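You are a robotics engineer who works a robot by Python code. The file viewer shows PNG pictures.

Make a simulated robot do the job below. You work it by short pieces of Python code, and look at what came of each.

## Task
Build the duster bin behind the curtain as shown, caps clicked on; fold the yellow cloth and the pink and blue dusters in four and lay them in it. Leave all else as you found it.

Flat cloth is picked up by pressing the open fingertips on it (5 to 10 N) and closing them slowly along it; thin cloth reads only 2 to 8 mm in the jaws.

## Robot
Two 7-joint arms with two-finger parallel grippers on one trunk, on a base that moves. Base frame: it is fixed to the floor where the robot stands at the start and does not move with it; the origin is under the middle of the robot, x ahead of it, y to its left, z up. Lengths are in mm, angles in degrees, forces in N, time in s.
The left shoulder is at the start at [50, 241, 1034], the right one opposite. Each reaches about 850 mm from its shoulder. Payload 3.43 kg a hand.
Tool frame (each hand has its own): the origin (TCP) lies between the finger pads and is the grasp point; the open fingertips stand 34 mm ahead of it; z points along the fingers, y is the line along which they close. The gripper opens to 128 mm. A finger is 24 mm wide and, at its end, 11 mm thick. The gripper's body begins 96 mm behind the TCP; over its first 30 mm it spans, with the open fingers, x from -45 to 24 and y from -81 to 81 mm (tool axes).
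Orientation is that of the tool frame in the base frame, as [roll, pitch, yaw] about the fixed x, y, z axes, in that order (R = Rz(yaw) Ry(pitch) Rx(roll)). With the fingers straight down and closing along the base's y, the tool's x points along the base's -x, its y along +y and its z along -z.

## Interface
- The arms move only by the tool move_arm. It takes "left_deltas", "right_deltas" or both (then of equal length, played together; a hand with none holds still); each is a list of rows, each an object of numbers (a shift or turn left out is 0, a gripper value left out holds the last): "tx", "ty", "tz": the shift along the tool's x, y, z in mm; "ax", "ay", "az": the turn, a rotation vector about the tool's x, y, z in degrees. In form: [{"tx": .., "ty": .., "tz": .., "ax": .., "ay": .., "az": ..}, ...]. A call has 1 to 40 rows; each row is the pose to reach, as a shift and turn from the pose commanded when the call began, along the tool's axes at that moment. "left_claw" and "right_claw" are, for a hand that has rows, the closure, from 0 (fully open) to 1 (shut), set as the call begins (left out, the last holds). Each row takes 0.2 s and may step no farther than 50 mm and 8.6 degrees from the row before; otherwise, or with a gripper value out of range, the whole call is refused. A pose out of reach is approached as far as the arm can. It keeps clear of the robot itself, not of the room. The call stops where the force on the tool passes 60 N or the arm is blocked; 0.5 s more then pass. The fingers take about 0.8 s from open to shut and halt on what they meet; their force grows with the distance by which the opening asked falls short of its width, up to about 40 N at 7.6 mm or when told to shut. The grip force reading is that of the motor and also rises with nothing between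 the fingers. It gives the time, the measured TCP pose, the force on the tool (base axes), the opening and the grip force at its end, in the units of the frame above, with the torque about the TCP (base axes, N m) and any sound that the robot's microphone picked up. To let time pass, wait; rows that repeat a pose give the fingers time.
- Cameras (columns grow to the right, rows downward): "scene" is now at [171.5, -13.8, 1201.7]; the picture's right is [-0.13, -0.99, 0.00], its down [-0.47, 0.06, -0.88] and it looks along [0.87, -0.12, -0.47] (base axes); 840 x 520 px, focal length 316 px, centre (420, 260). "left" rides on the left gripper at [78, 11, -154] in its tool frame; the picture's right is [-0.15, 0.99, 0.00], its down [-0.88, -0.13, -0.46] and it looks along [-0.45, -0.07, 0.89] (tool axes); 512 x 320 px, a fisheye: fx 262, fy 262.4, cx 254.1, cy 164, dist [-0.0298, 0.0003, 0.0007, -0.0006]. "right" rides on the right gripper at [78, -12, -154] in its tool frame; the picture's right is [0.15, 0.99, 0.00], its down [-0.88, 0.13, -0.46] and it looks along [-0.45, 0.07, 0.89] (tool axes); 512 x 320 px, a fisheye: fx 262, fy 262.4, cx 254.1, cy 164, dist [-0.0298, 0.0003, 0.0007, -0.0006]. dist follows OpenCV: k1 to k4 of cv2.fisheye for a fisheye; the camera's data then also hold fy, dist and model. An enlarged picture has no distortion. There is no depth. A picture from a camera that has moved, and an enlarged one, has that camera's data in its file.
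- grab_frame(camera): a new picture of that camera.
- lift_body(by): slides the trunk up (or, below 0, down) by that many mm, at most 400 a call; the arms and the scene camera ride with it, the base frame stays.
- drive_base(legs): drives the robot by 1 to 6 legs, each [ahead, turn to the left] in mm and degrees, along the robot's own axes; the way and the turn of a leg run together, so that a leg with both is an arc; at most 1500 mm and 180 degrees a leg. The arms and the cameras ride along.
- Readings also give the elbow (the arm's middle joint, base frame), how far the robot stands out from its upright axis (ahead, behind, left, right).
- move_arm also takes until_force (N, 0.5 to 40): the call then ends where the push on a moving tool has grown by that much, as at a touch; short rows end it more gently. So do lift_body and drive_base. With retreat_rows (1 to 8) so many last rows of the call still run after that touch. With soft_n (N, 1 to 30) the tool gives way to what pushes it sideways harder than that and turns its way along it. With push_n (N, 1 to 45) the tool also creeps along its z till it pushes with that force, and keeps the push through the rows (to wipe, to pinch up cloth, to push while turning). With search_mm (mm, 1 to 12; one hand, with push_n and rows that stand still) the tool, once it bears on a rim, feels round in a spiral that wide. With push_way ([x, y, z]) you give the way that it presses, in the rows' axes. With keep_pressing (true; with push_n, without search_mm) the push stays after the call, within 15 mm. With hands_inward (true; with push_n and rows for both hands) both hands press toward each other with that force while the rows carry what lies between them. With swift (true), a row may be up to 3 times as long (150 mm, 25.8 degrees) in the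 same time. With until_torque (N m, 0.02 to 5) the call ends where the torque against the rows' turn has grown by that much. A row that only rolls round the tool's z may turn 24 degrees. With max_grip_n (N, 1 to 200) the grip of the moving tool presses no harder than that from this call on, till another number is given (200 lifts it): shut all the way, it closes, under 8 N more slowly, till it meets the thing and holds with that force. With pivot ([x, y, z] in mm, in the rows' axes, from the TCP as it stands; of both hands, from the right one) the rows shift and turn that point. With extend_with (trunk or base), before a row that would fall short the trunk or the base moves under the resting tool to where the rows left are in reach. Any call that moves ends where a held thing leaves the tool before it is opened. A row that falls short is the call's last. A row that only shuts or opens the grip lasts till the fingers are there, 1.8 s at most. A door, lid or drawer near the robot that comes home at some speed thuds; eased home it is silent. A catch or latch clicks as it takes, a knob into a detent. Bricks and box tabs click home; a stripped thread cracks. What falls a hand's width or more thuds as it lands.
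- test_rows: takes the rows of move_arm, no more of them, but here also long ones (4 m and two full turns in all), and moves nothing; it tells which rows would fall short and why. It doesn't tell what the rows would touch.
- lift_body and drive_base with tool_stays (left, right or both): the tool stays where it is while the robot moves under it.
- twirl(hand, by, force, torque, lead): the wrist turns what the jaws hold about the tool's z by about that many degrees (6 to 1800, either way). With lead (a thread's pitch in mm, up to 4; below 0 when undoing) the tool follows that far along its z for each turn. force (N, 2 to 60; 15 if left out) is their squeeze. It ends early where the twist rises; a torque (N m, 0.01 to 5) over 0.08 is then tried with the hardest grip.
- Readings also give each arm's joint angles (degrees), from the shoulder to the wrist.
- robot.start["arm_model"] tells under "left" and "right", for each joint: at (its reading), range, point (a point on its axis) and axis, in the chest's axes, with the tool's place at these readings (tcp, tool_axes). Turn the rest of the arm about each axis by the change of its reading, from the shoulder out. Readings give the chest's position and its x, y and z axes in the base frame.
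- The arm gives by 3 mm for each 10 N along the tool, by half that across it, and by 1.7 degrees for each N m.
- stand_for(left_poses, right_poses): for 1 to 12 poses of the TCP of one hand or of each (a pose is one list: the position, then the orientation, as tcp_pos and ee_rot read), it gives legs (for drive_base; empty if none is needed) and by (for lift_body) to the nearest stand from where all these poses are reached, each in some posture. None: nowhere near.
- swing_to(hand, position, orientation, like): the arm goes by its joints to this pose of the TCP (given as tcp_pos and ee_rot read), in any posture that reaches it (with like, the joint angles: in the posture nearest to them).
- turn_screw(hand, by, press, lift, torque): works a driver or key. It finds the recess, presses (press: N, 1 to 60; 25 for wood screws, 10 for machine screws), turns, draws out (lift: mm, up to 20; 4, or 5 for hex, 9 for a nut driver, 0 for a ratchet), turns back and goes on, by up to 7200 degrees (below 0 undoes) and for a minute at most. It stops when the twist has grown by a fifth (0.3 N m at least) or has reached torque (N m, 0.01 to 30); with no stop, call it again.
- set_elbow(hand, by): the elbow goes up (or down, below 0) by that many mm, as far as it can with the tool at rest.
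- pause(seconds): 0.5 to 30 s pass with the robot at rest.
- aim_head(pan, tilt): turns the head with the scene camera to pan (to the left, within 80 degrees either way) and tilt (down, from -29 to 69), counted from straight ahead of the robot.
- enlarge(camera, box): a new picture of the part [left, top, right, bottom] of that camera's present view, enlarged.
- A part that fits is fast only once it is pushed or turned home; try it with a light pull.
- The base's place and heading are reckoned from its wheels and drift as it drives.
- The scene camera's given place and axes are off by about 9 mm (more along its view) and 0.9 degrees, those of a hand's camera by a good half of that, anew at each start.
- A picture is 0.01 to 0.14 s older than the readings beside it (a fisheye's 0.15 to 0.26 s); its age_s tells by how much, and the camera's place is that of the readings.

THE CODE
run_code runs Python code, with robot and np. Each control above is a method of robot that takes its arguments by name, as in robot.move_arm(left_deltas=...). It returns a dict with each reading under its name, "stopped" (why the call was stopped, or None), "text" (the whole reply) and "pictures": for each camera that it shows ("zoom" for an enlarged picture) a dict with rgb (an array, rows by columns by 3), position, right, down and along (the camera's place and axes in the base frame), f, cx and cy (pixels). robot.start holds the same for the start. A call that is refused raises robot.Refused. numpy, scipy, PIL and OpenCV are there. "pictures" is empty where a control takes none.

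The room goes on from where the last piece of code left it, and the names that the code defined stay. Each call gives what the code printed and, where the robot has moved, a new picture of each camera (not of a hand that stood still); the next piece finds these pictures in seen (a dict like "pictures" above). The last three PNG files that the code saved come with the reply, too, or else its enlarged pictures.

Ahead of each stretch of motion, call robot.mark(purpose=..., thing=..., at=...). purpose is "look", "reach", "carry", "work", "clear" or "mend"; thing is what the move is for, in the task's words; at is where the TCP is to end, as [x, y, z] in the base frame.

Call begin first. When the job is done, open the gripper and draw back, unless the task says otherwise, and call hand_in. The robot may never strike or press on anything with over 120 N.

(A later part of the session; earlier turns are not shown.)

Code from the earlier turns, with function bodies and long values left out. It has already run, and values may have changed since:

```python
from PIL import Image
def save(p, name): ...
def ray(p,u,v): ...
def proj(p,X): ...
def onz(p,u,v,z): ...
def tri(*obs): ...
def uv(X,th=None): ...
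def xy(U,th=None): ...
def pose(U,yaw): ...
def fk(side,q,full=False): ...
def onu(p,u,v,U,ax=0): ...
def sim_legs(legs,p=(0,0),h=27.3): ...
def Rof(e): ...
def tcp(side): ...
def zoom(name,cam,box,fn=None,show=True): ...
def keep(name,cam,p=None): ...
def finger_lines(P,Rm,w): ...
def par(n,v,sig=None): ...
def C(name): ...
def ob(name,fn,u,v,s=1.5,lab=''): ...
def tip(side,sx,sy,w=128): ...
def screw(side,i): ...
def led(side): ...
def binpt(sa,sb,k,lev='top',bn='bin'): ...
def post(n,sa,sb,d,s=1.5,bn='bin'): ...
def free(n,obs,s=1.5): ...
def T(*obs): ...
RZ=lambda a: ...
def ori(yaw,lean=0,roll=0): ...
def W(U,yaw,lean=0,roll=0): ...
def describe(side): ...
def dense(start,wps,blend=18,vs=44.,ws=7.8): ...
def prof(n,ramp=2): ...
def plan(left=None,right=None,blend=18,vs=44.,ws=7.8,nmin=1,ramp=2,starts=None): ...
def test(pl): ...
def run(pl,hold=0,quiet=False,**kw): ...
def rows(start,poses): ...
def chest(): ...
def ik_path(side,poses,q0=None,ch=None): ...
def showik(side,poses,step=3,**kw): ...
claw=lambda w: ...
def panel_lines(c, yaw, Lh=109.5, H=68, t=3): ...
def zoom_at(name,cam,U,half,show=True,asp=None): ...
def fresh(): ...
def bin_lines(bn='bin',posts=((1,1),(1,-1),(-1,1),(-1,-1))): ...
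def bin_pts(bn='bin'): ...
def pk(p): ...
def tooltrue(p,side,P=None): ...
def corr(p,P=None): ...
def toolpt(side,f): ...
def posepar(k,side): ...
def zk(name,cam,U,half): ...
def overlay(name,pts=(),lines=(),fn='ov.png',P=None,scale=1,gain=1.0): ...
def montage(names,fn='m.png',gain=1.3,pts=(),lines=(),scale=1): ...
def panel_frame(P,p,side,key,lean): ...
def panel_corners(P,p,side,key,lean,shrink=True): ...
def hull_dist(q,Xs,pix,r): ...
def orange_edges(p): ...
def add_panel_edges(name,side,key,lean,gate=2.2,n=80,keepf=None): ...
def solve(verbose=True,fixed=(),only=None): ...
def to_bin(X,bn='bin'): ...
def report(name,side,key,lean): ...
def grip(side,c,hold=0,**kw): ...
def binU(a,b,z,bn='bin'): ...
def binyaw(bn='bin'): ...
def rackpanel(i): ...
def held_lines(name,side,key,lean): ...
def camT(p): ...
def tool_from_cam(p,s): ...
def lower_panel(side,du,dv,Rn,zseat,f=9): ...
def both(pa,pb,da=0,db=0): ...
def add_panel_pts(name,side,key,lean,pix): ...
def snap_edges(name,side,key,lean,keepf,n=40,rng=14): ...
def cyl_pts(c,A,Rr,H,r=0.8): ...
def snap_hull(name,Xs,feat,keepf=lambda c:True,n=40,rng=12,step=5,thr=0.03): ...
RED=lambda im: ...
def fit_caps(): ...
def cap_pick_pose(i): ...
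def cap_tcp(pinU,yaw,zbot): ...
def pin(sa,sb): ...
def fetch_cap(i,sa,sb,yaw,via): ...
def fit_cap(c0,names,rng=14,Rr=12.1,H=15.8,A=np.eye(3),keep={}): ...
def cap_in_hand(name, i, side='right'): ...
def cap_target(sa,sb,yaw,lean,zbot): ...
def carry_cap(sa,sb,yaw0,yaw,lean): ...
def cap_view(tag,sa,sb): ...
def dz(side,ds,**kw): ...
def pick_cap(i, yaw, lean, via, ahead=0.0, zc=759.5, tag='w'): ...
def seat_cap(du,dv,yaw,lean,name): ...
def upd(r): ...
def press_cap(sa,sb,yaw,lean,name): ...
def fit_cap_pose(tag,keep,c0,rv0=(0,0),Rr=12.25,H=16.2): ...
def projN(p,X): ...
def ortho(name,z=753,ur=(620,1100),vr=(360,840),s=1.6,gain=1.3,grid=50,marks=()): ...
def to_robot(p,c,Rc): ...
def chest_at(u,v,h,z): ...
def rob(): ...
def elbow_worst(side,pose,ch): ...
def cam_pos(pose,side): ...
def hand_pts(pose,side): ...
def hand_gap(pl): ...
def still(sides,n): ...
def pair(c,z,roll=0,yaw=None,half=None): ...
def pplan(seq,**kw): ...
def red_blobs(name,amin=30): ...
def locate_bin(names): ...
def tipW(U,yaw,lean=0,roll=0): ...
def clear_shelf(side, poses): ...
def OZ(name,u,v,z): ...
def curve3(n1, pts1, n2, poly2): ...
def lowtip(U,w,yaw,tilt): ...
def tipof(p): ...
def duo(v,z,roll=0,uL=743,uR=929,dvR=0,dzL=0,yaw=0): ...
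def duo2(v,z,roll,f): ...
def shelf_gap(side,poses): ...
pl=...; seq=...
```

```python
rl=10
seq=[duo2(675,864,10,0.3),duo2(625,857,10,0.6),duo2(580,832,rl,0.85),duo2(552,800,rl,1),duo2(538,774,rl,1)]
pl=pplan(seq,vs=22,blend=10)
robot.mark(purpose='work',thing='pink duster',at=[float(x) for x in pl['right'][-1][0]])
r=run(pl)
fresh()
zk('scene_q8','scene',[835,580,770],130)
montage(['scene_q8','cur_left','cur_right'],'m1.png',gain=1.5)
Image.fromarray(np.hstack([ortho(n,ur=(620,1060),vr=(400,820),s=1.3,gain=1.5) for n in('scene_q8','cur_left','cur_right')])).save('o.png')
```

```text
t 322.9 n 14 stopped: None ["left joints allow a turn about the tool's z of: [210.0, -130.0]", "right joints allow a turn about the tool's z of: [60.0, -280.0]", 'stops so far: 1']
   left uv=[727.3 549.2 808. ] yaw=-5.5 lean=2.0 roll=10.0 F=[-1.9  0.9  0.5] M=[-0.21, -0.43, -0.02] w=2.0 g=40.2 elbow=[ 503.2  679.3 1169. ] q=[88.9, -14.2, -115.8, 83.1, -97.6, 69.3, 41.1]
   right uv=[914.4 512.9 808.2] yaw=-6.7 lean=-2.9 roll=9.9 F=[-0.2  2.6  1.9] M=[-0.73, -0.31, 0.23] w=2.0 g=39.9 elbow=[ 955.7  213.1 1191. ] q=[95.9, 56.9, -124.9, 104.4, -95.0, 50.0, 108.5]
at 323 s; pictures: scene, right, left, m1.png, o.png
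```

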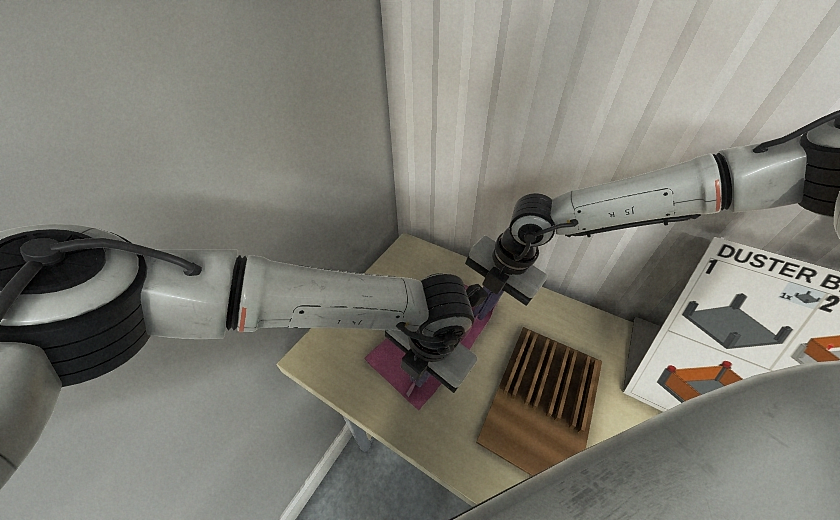

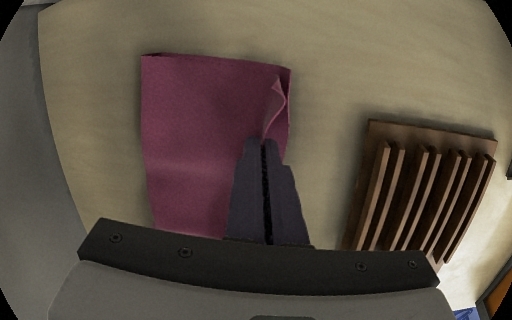

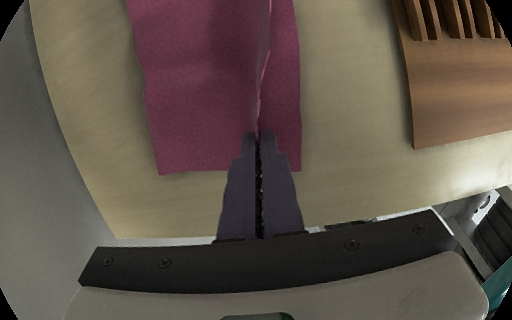

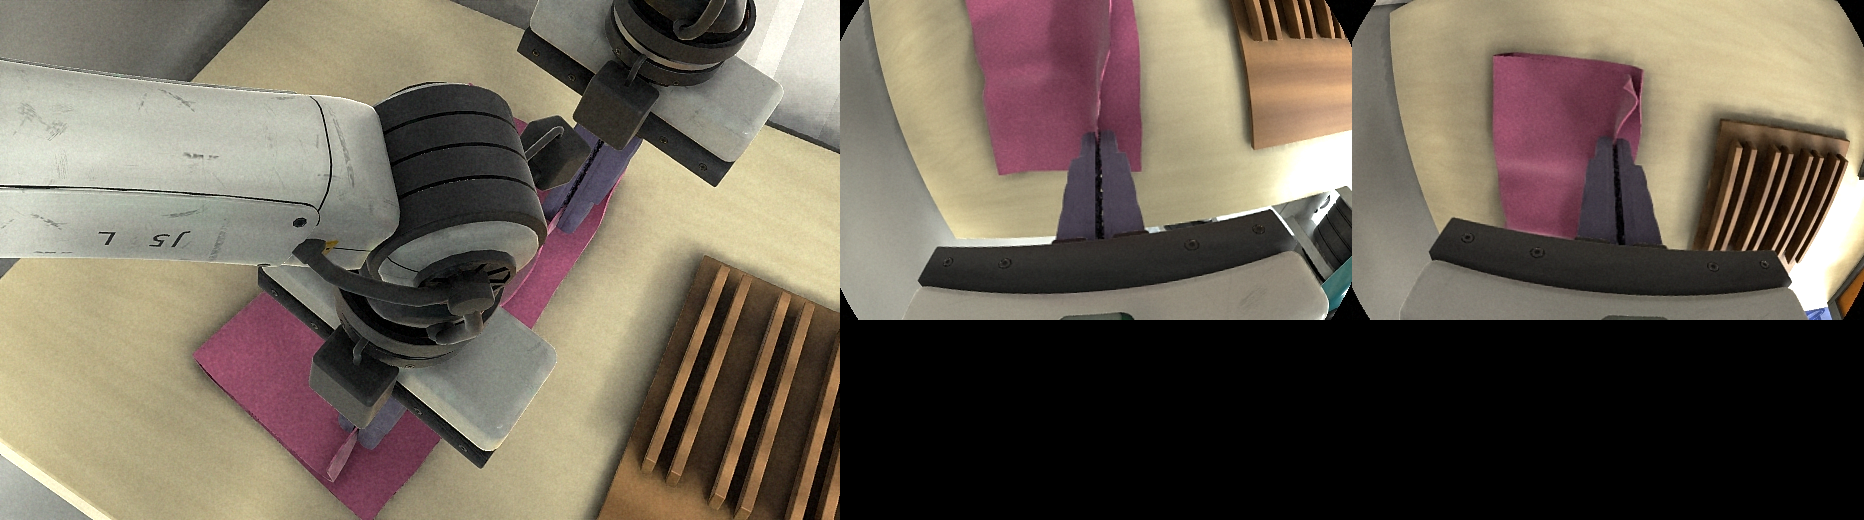

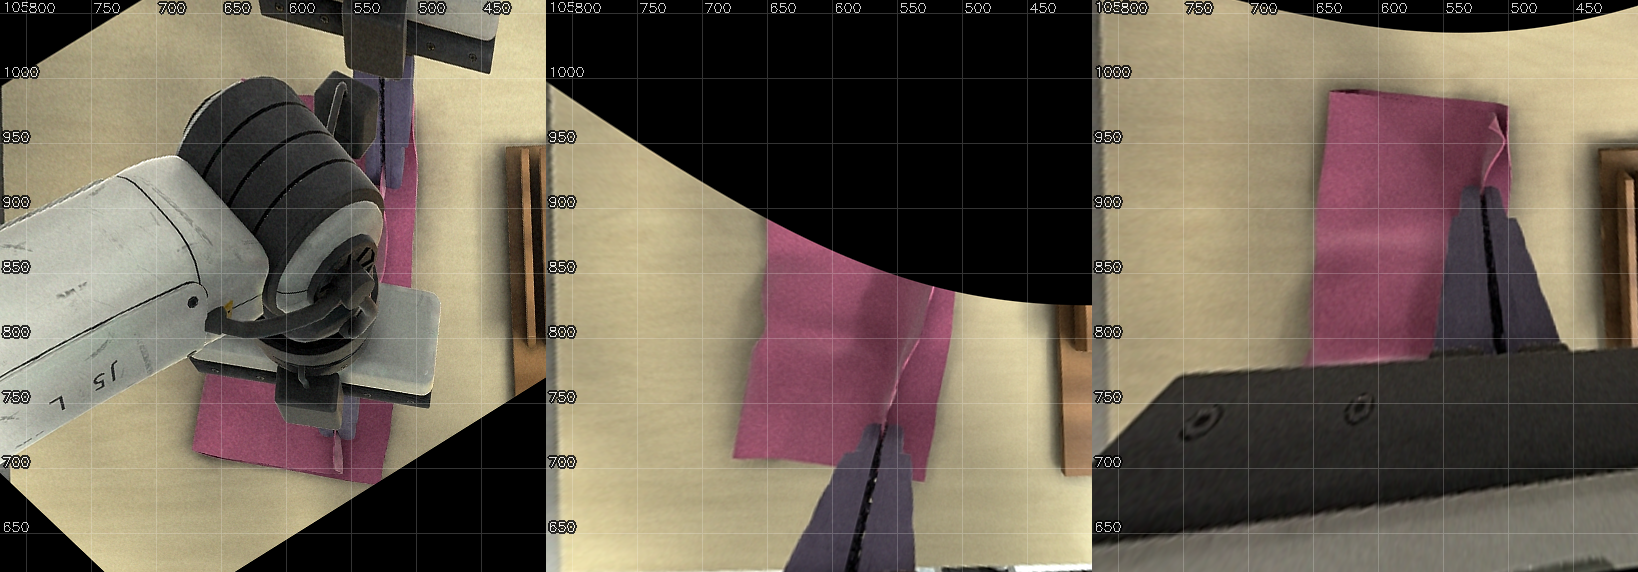

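```python
robot.mark(purpose='clear',thing='pink duster',at=[float(x) for x in tipW([905,505,830],-6,-3,8)[0]])
r=run({'left':[tipW([730,555,769],-6,2,10)],'right':[tipW([913,523,769],-6,-3,10)]},quiet=True)
r=run(still(['left','right'],1),left_claw=claw(26),right_claw=claw(26),quiet=True)
seq=[(tipW([729,543,790],-6,2,10),tipW([912,514,790],-6,-3,9)),(tipW([728,536,835],-6,2,8),tipW([911,512,835],-6,-3,6))]
r=run(pplan(seq,vs=26,blend=6),quiet=True)
pll=plan(left=[W([660,560,960],25,10,0)],vs=30,ws=7)
pr=plan(right=[W([900,545,885],15,0,0),W([842,580,870],84,0,0)],vs=30,ws=7.8)
pl=both(pll,pr,db=1)
print(hand_gap(pl),max(elbow_worst('left',p,chest())[1] for p in pl['left']),shelf_gap('right',pl['right'])); test(pl)
fresh(); montage(['cur_scene','cur_left','cur_right'],'m1.png',gain=1.5)
```

```text
[46, 57, 67, 73, 83, 89, 90, 83, 76, 69, 63, 56, 50, 46, 44] 760 (36, array([ 935.,  316., 1215.]))
15 rows: every row is in reach
at 326 s; pictures: scene, right, left, m1.png
```

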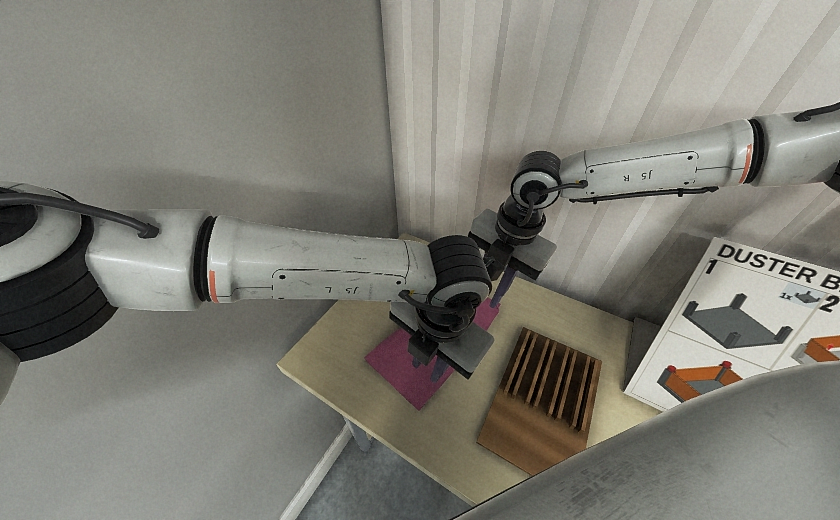

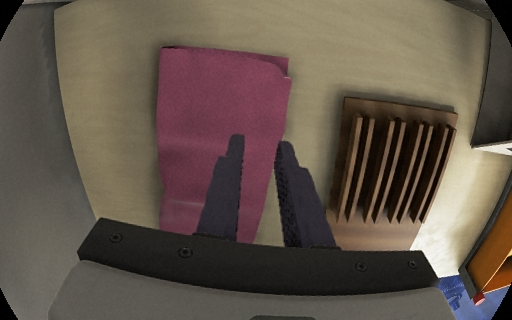

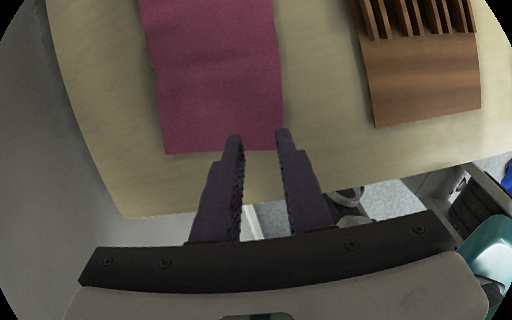

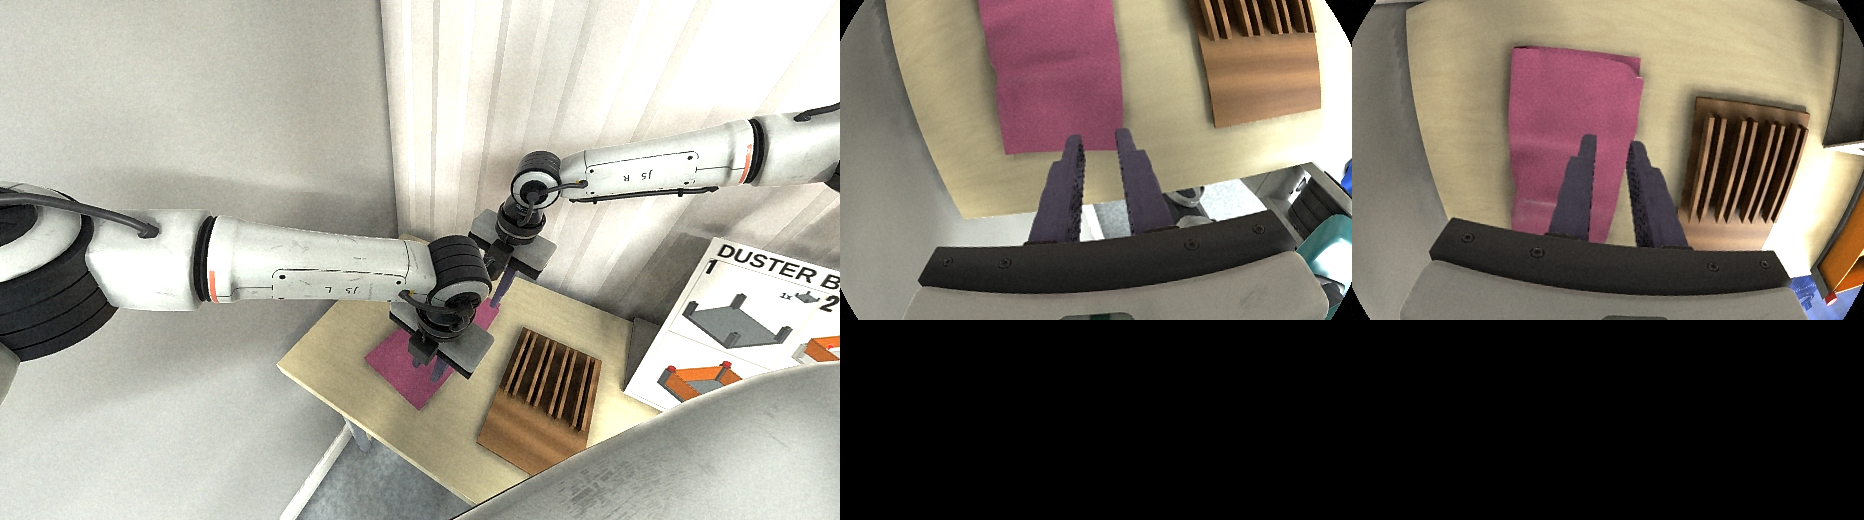

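```python
zoom('right_q9','right',[235,30,315,110],show=False); zoom('scene_q9','scene',[460,285,520,335],show=False);zoom('scene_q10','scene',[350,330,460,420],show=False)
montage(['right_q9','scene_q9'],'m1.png',gain=1.7)
montage(['scene_q10'],'m2.png',gain=1.7)
Image.fromarray(np.hstack([ortho(n,z=755,ur=(650,1020),vr=(460,720),s=2,gain=1.7) for n in('cur_left','cur_right')])).save('o.png')
```

```text
at 326 s; pictures: m1.png, m2.png, o.png
```

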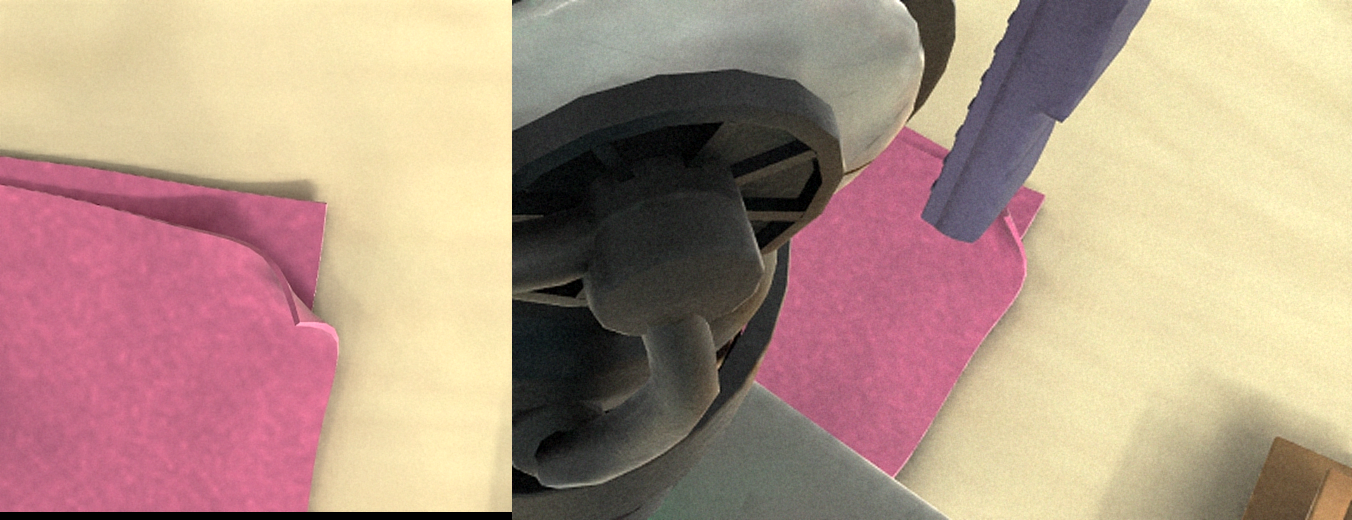

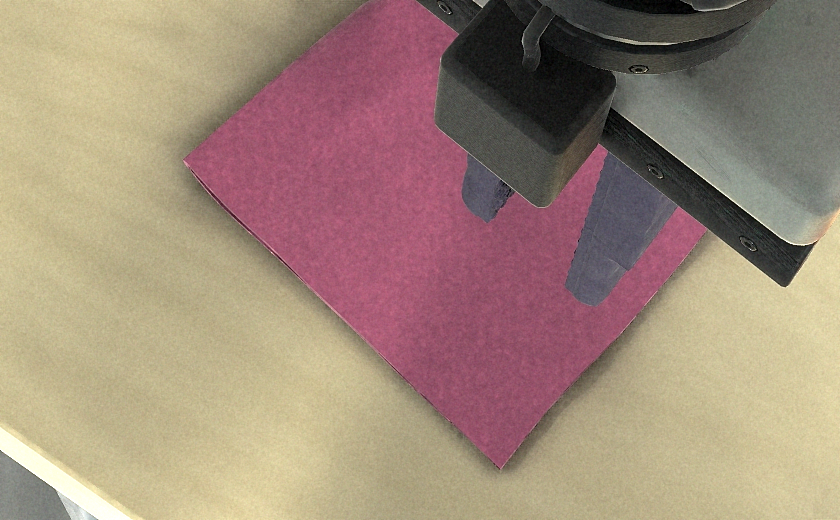

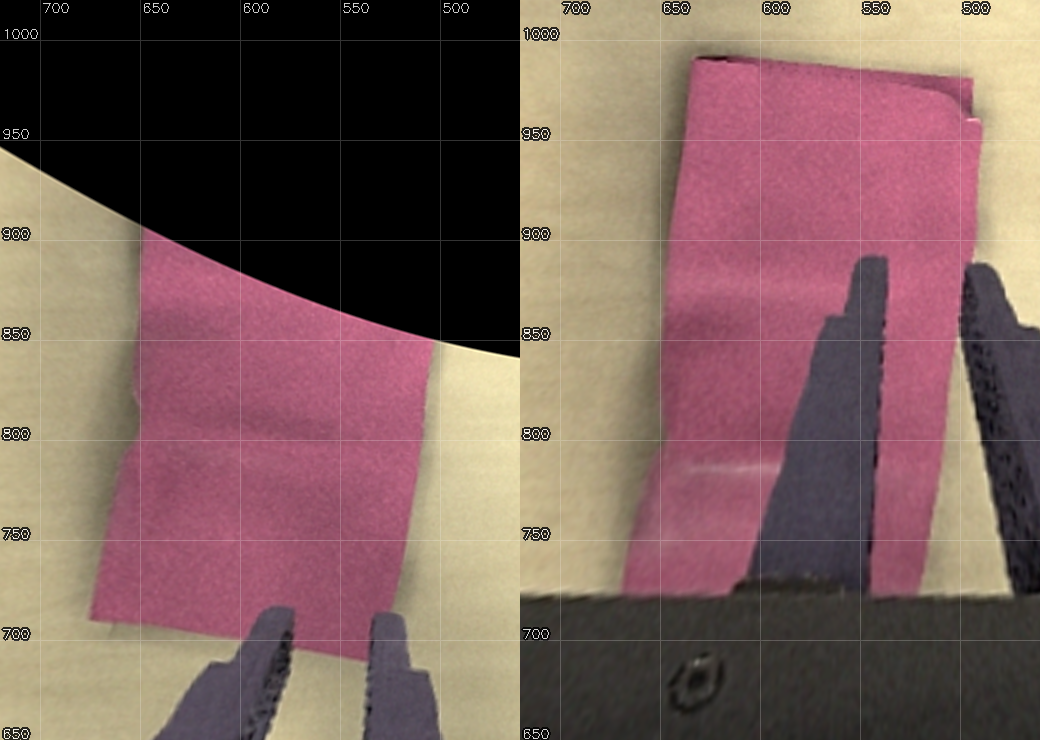

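```python
pll=plan(left=[W([655,560,960],25,10,0)],vs=30,ws=7)
pr=plan(right=[W([895,545,875],25,0,0),W([850,575,845],75,0,0),W([843,578,806],83,0,0)],vs=30,ws=7.8,blend=14)
pl=both(pll,pr,db=1)
print(hand_gap(pl),max(elbow_worst('left',p,chest())[1] for p in pl['left']),shelf_gap('right',pl['right'])); test(pl)
assert min(hand_gap(pl))>25
robot.mark(purpose='reach',thing='pink duster',at=[float(x) for x in xy(np.array([843,578,788.]))])
r=run(pl,right_claw=claw(62))
r=run(plan(right=[W([843,578,780],83,0,0)],vs=4,ramp=1),until_force=6)
fresh(); zk('scene_q11','scene',[843,578,760],110); montage(['scene_q11','cur_right'],'m1.png',gain=1.5)
```

```text
[47, 59, 70, 80, 92, 99, 99, 92, 85, 79, 72, 67, 64, 68, 71] 762 (36, array([ 932.,  329., 1185.]))
15 rows: every row is in reach
t 329.2 n 15 stopped: None ["left joints allow a turn about the tool's z of: [240.0, -90.0]", "right joints allow a turn about the tool's z of: [140.0, -200.0]", 'stops so far: 1']
   left uv=[655.6 560.5 959.8] yaw=24.9 lean=9.6 roll=-0.1 F=[-0.  -1.3 -2.6] M=[0.24, -0.05, 0.06] w=25.7 g=0.1 elbow=[ 412.3  752.3 1255. ] q=[104.0, 8.0, -100.1, 113.3, -89.7, 74.6, 76.1]
   right uv=[842.5 577.9 806. ] yaw=82.9 lean=-0.1 roll=0.3 F=[-1.1 -0.5  1.5] M=[0.07, -0.31, 0.11] w=62.0 g=0.0 elbow=[ 932.7  328.9 1185. ] q=[92.3, 35.2, -119.6, 95.3, -90.3, 61.6, 30.8]
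t 331.3 n 8 stopped: stopped in row 8 (right hand): the force on the tool changed by as much as was asked; the commanded pose now lies on the row's line, as far along as the tool got ["right joints allow a turn about the tool's z of: [140.0, -200.0]", 'stops so far: 1', "stopped in row 8 (right hand): the force on the tool changed by as much as was asked; the commanded pose now lies on the row's line, as far along as the tool got"]
   right uv=[842.9 578.5 786.3] yaw=83.3 lean=0.2 roll=-0.1 F=[-0.4  0.3  2.6] M=[-0.07, -0.23, 0.09] w=62.0 g=0.1 elbow=[ 929.4  335.  1177. ] q=[90.6, 33.9, -121.3, 93.7, -91.8, 59.0, 31.0]
at 331 s; pictures: scene, right, left, m1.png
```

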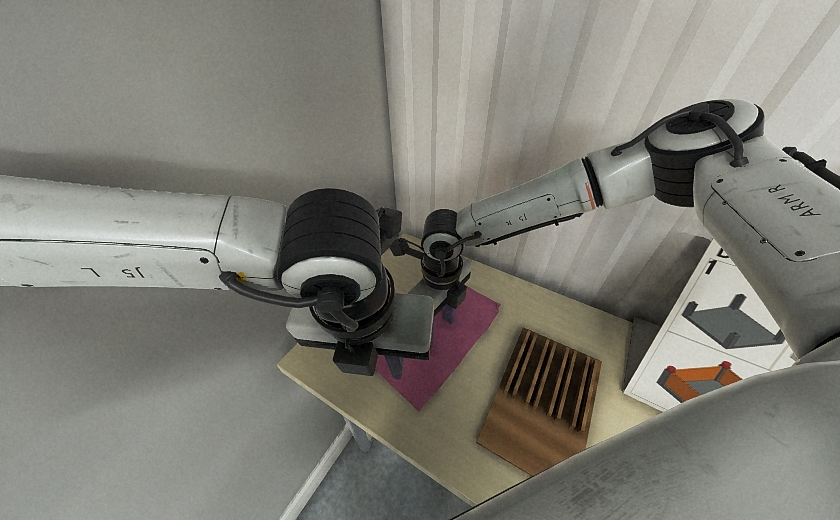

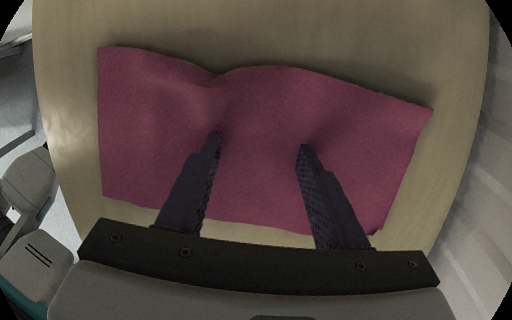

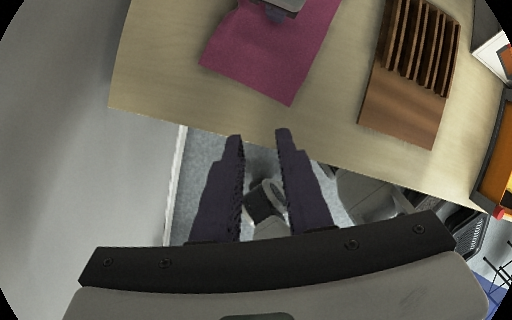

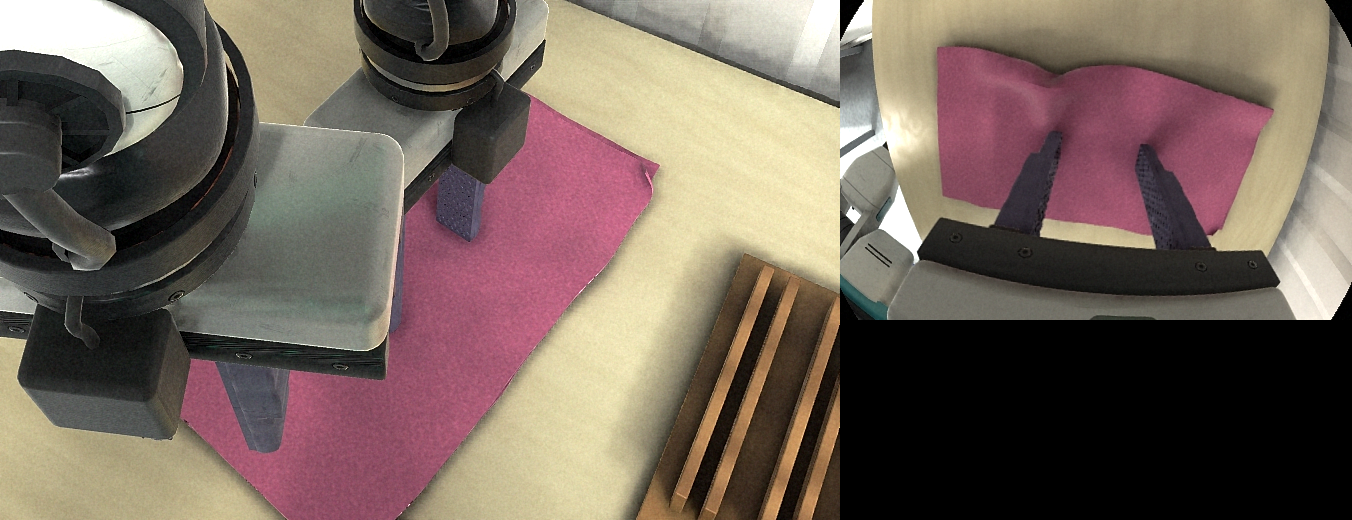

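```python
robot.mark(purpose='work',thing='pink duster',at=[float(x) for x in tcp('right')[0]])
r=run(still(['right'],3),push_n=9,quiet=True); print(describe('right'))
r=run(still(['right'],8),push_n=9,right_claw=1,max_grip_n=7.5)
fresh(); zk('scene_q12','scene',[843,578,760],110); zk('right_q12','right',[843,600,770],90); montage(['scene_q12','cur_right','right_q12'],'m1.png',gain=1.5)
```

```text
right uv=[842.9 578.5 785.8] yaw=83.3 lean=0.2 roll=-0.1 F=[-0.1 -2.1 10.5] M=[-0.18, -0.15, 0.15] w=62.0 g=0.0 elbow=[ 929.4  335.  1176. ] q=[90.5, 33.8, -121.2, 93.5, -91.8, 58.9, 30.9]
t 337.7 n 8 stopped: None ['left_mean force: [0.27, 0.36, -1.6]', 'right_mean force: [-0.99, -1.89, 8.85]', "right joints allow a turn about the tool's z of: [140.0, -200.0]", 'stops so far: 1']
   right uv=[842.4 579.6 785.9] yaw=83.2 lean=0.3 roll=-0.1 F=[ 0.3 -2.5  8.6] M=[0.25, 0.1, 0.24] w=12.9 g=6.9 elbow=[ 929.4  335.  1176. ] q=[90.4, 33.8, -121.0, 93.5, -92.0, 59.0, 31.1]
at 338 s; pictures: scene, right, m1.png
```

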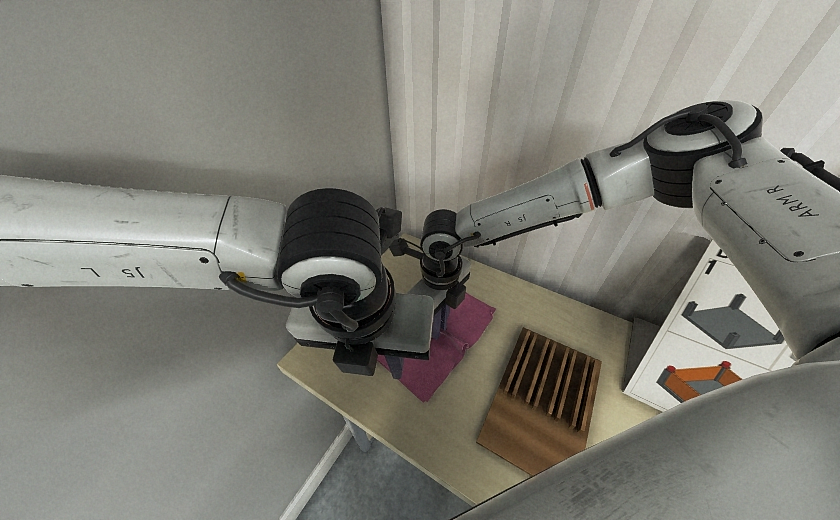

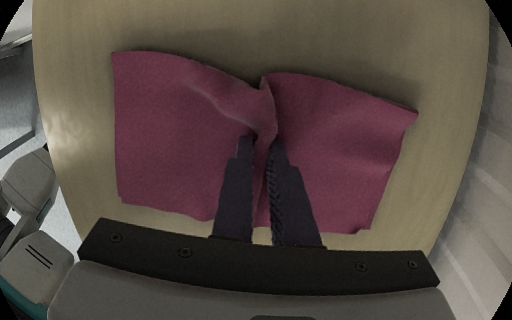

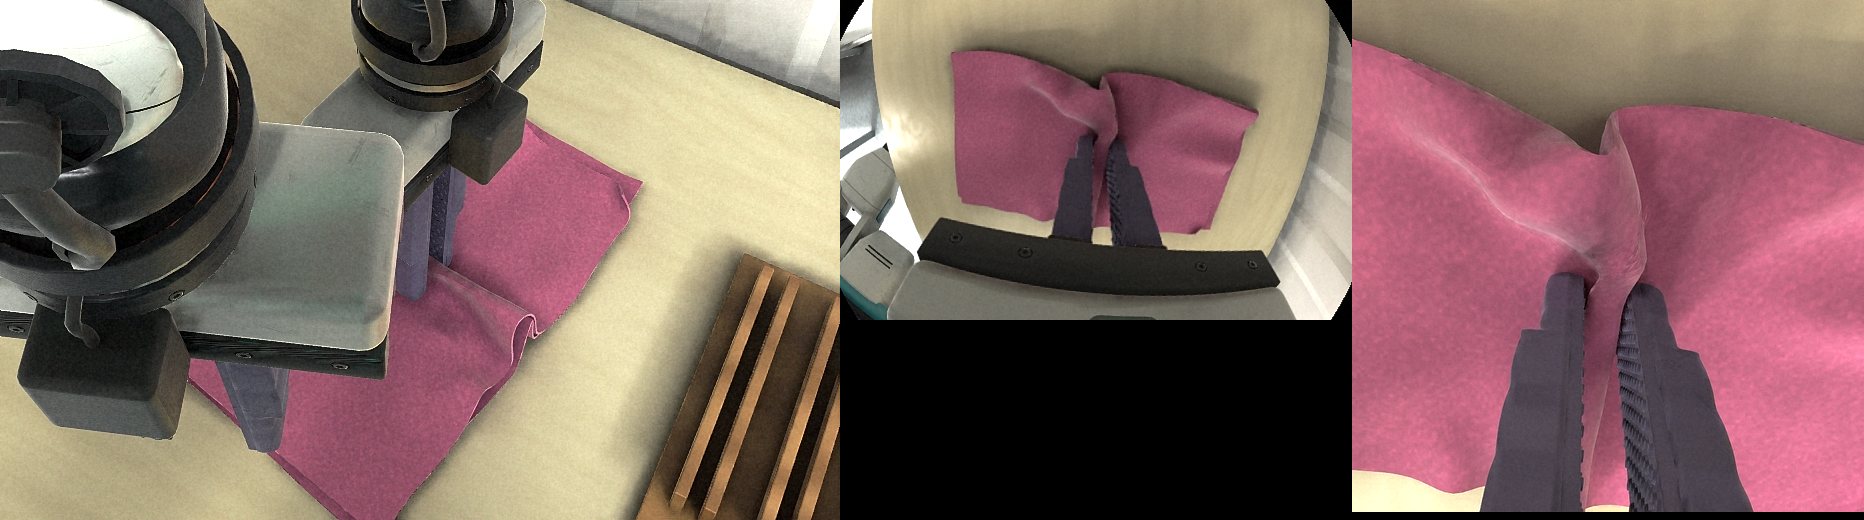

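```python
r=run(still(['right'],2),right_claw=1,max_grip_n=25,quiet=True); print(describe('right'))
seq=[W([842,578,930],95,0,0),W([835,530,1020],150,0,0),W([815,455,1050],212,0,0)]
pl=plan(right=seq,vs=30,ws=7.8,blend=18)
test(pl); print(hand_gap(both({'left':[tcp('left')]},pl)),shelf_gap('right',pl['right']))
o=showik('right',pl['right'],step=4)
```

```text
right uv=[842.4 579.7 785.9] yaw=83.2 lean=0.3 roll=-0.3 F=[ 0.1 -0.4  9.3] M=[-0.15, -0.04, 0.12] w=10.9 g=21.5 elbow=[ 929.   335.9 1176. ] q=[90.4, 33.6, -121.0, 93.4, -92.1, 59.1, 31.3]
22 rows: every row is in reach
[73, 64, 53, 47, 47, 53, 49, 48, 42, 30, 21, 17, 18, 22, 30, 42, 45, 52, 56, 56, 57, 58] (56, array([ 944.,  185., 1260.]))
0 tcp [842. 580. 796.] q [  92.   34. -121.   94.  -91.   60.   31.] elb [ 930.  333. 1181.] wr [ 841.  579. 1032.] err 0.0
4 tcp [842. 578. 903.] q [ 103.   38. -116.  101.  -83.   71.   20.] elb [ 935.  308. 1234.] wr [ 842.  578. 1139.] err 0.0
8 tcp [839. 556. 972.] q [ 110.   44. -111.  107.  -78.   79.   -7.] elb [ 938.  277. 1259.] wr [ 839.  556. 1208.] err 0.0
12 tcp [ 834.  528. 1019.] q [ 114.   48. -107.  112.  -74.   86.  -37.] elb [ 940.  247. 1270.] wr [ 834.  528. 1255.] err 0.0
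16 tcp [ 825.  492. 1035.] q [ 116.   54. -103.  119.  -73.   90.  -65.] elb [ 944.  216. 1266.] wr [ 825.  492. 1271.] err 0.0
20 tcp [ 816.  458. 1049.] q [ 117.   60. -100.  125.  -71.   93.  -90.] elb [ 944.  187. 1261.] wr [ 816.  458. 1285.] err 0.0
21 tcp [ 815.  455. 1050.] q [ 117.   60. -100.  126.  -71.   94.  -93.] elb [ 944.  185. 1260.] wr [ 815.  455. 1286.] err 0.0
at 339 s; pictures: scene
```

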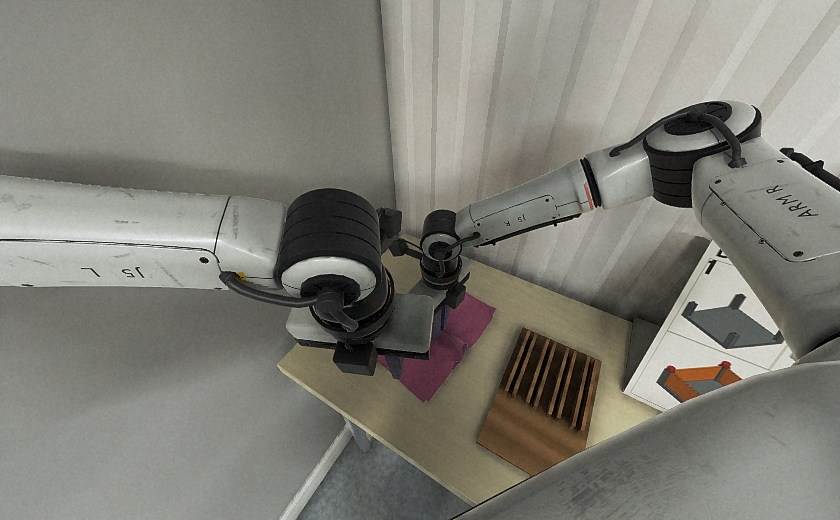

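```python
seq=[W([848,576,930],95,0,0),W([850,520,1025],150,0,0),W([815,455,1055],212,0,0)]
pl=plan(right=seq,vs=30,ws=7.8,blend=18)
print(min(hand_gap(both({'left':[tcp('left')]},pl))))
robot.mark(purpose='carry',thing='pink duster',at=[float(x) for x in tipW([772,-80,795],180,0,-14)[0]])
r=run(pl)
fresh(); zk('scene_q13','scene',[815,455,960],130); montage(['scene_q13','cur_right','cur_left'],'m1.png',gain=1.5)
```

```text
32
t 343.5 n 22 stopped: None ["right joints allow a turn about the tool's z of: [270.0, -80.0]", 'stops so far: 1']
   right uv=[ 816.2  453.6 1051.3] yaw=-147.9 lean=0.1 roll=0.0 F=[-1.9  0.7  0.2] M=[-0.12, -0.5, 0.11] w=10.2 g=22.1 elbow=[ 945.2  183.8 1259. ] q=[116.8, 60.4, -98.9, 125.6, -70.7, 94.2, -93.0]
at 344 s; pictures: scene, right, m1.png
```

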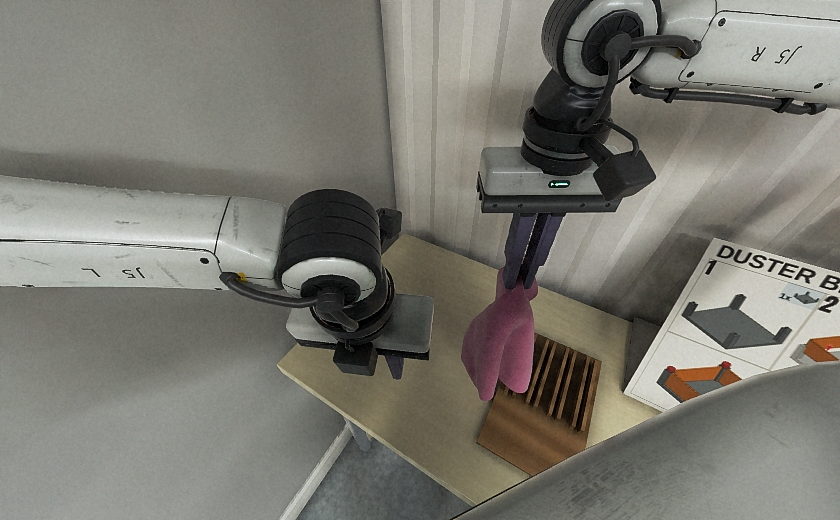

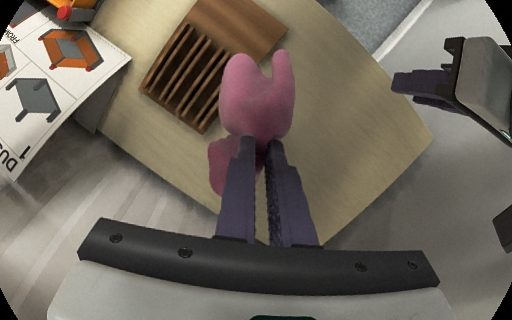

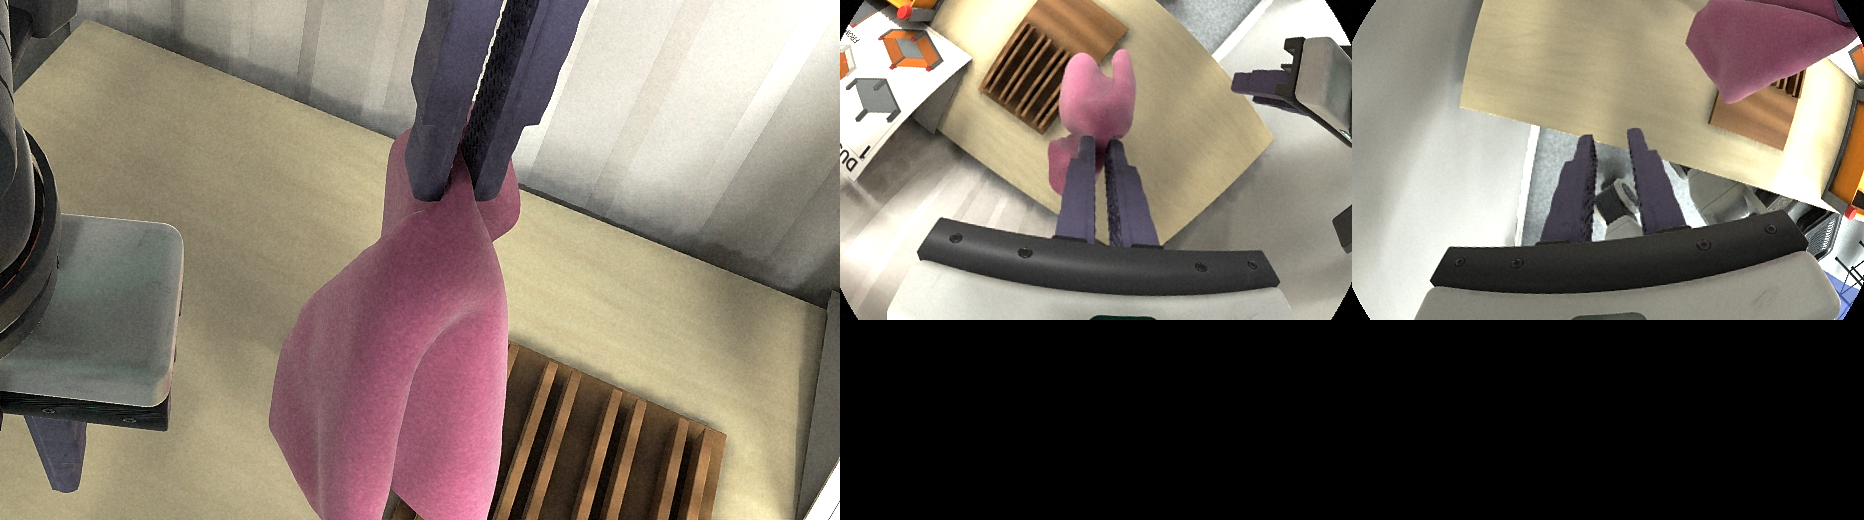

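```python
r=upd(robot.drive_base(legs=[[0,-54]])); print(r['stopped'],rob())
r=upd(robot.aim_head(pan=-40,tilt=46))
print(describe('right')); print(describe('left'))
fresh()
zk('scene_q14','scene',[772,0,880],190); montage(['scene_q14','cur_right','cur_left'],'m1.png',gain=1.4)
print(locate_bin(['cur_scene','cur_right','cur_left']))
```

```text
None (np.float64(420.01724745110425), np.float64(311.8139057893311), np.float64(-0.23000000000000043))
right uv=[ 764.3   70.7 1051. ] yaw=157.4 lean=0.1 roll=0.0 F=[0.2 0.9 0.5] M=[-0.27, -0.04, 0.09] w=10.6 g=23.1 elbow=[ 618.4 -190.2 1258. ] q=[116.8, 60.5, -98.9, 125.7, -70.8, 94.3, -93.0]
left uv=[758.6 263.9 959.7] yaw=-29.7 lean=9.6 roll=-0.1 F=[-2.   1.1 -0.6] M=[-0.23, -0.3, 0.15] w=25.7 g=0.1 elbow=[ 773.7  572.8 1259. ] q=[104.5, 7.8, -100.7, 113.2, -89.5, 74.0, 76.1]
cur_scene (1, -1) [ 885.6 -148.2] [-1.9  1.9] 109
cur_scene (-1, -1) [ 661.9 -161.3] [  4.8 -10.9] 265
cur_scene (1, 1) [884.4  81.3] [-2.8  0.9] 150
cur_scene (-1, 1) [657.9  78.6] [ 1.2 -1.4] 195
cur_right (-1, 1) [655.6  79. ] [-1.1 -1. ] 241
cur_right (-1, -1) [ 656.7 -149.7] [-0.3  0.7] 187
cur_right (1, -1) [ 885.1 -149. ] [-2.4  1.1] 158
cur_left (-1, 1) [659.5  82.1] [2.8 2.1] 240
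[((1, -1), array([ 885.6, -148.2])), ((-1, -1), array([ 661.9, -161.3])), ((1, 1), array([884.4,  81.3])), ((-1, 1), array([657.9,  78.6])), ((-1, 1), array([655.6,  79. ])), ((-1, -1), array([ 656.7, -149.7])), ((1, -1), array([ 885.1, -149. ])), ((-1, 1), array([659.5,  82.1]))]
at 349 s; pictures: scene, right, left, m1.png
```

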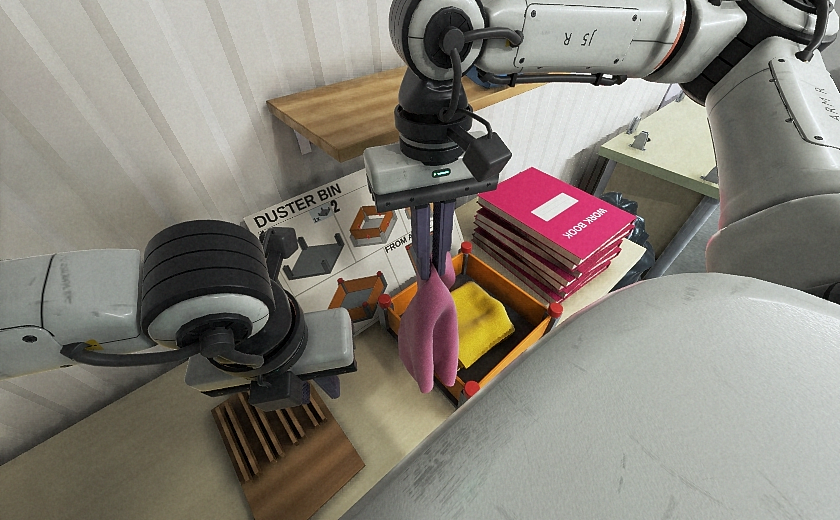

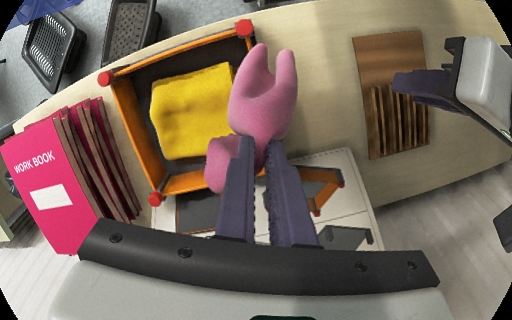

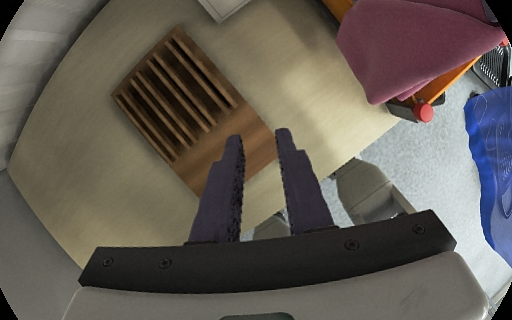

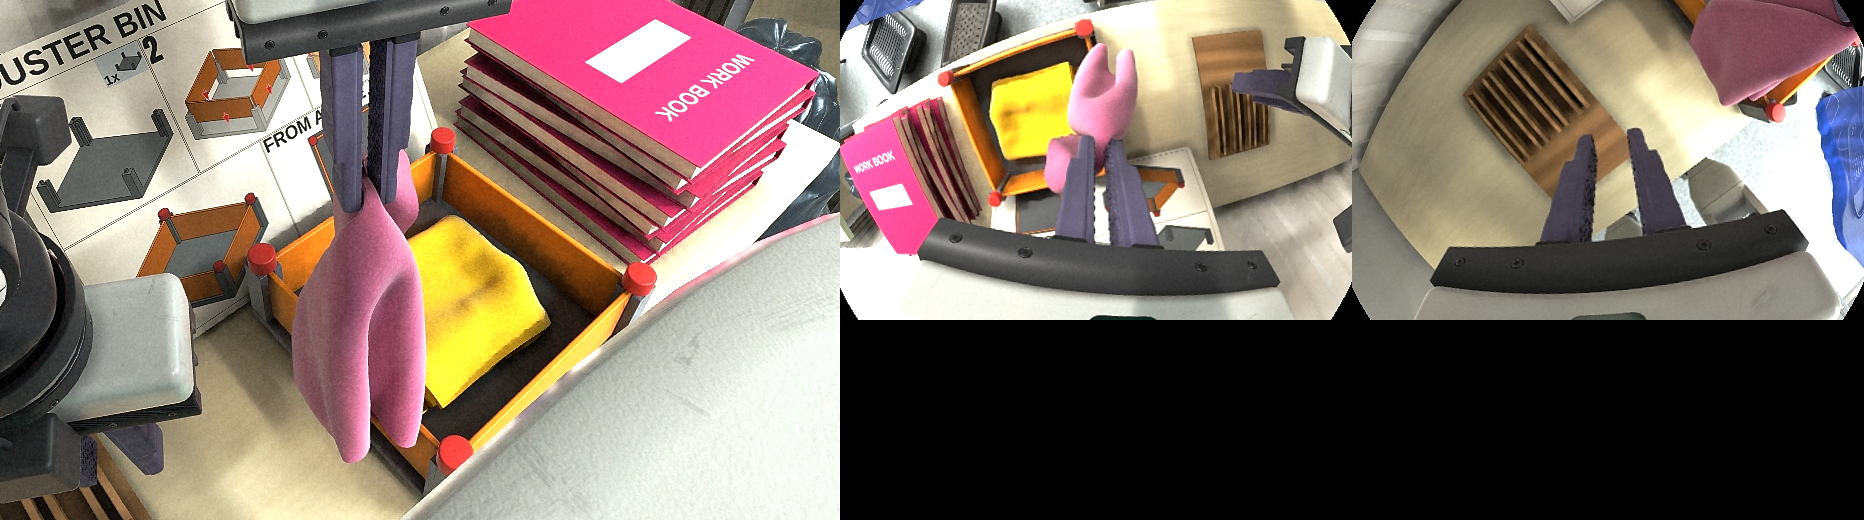

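```python
r=upd(robot.test_rows(right_deltas=[{'tx':0}])) if False else None
print(describe('right')); print(describe('left')); print(rob())
fresh()
zk('scene_q15','scene',[772,-60,780],80); zk('right_q15','right',[772,-60,780],60)
montage(['scene_q15','right_q15'],'m1.png',gain=1.2)
seq=[tipW([770,135,985],174,0,-18),tipW([770,140,905],179,0,-27),tipW([770,85,886],180,0,-28),tipW([770,28,852],180,0,-26),tipW([770,-20,828],180,0,-22)]
pl=plan(right=seq,vs=26,blend=10)
test(pl); print(hand_gap(both({'left':[tcp('left')]},pl)),shelf_gap('right',pl['right']))
```

```text
right uv=[ 764.3   70.7 1051. ] yaw=157.4 lean=0.1 roll=0.0 F=[0.2 0.9 0.5] M=[-0.27, -0.04, 0.09] w=10.6 g=23.1 elbow=[ 618.4 -190.2 1258. ] q=[116.8, 60.5, -98.9, 125.7, -70.8, 94.3, -93.0]
left uv=[758.6 263.9 959.7] yaw=-29.7 lean=9.6 roll=-0.1 F=[-2.   1.1 -0.6] M=[-0.23, -0.3, 0.15] w=25.7 g=0.1 elbow=[ 773.7  572.8 1259. ] q=[104.5, 7.8, -100.7, 113.2, -89.5, 74.0, 76.1]
(np.float64(420.01724745110425), np.float64(311.8139057893311), np.float64(-0.23000000000000043))
15 rows: every row is in reach
[57, 52, 45, 40, 43, 47, 51, 73, 97, 119, 141, 163, 184, 198, 204] (56, array([ 511., -237., 1177.]))
at 349 s; pictures: scene, m1.png
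```

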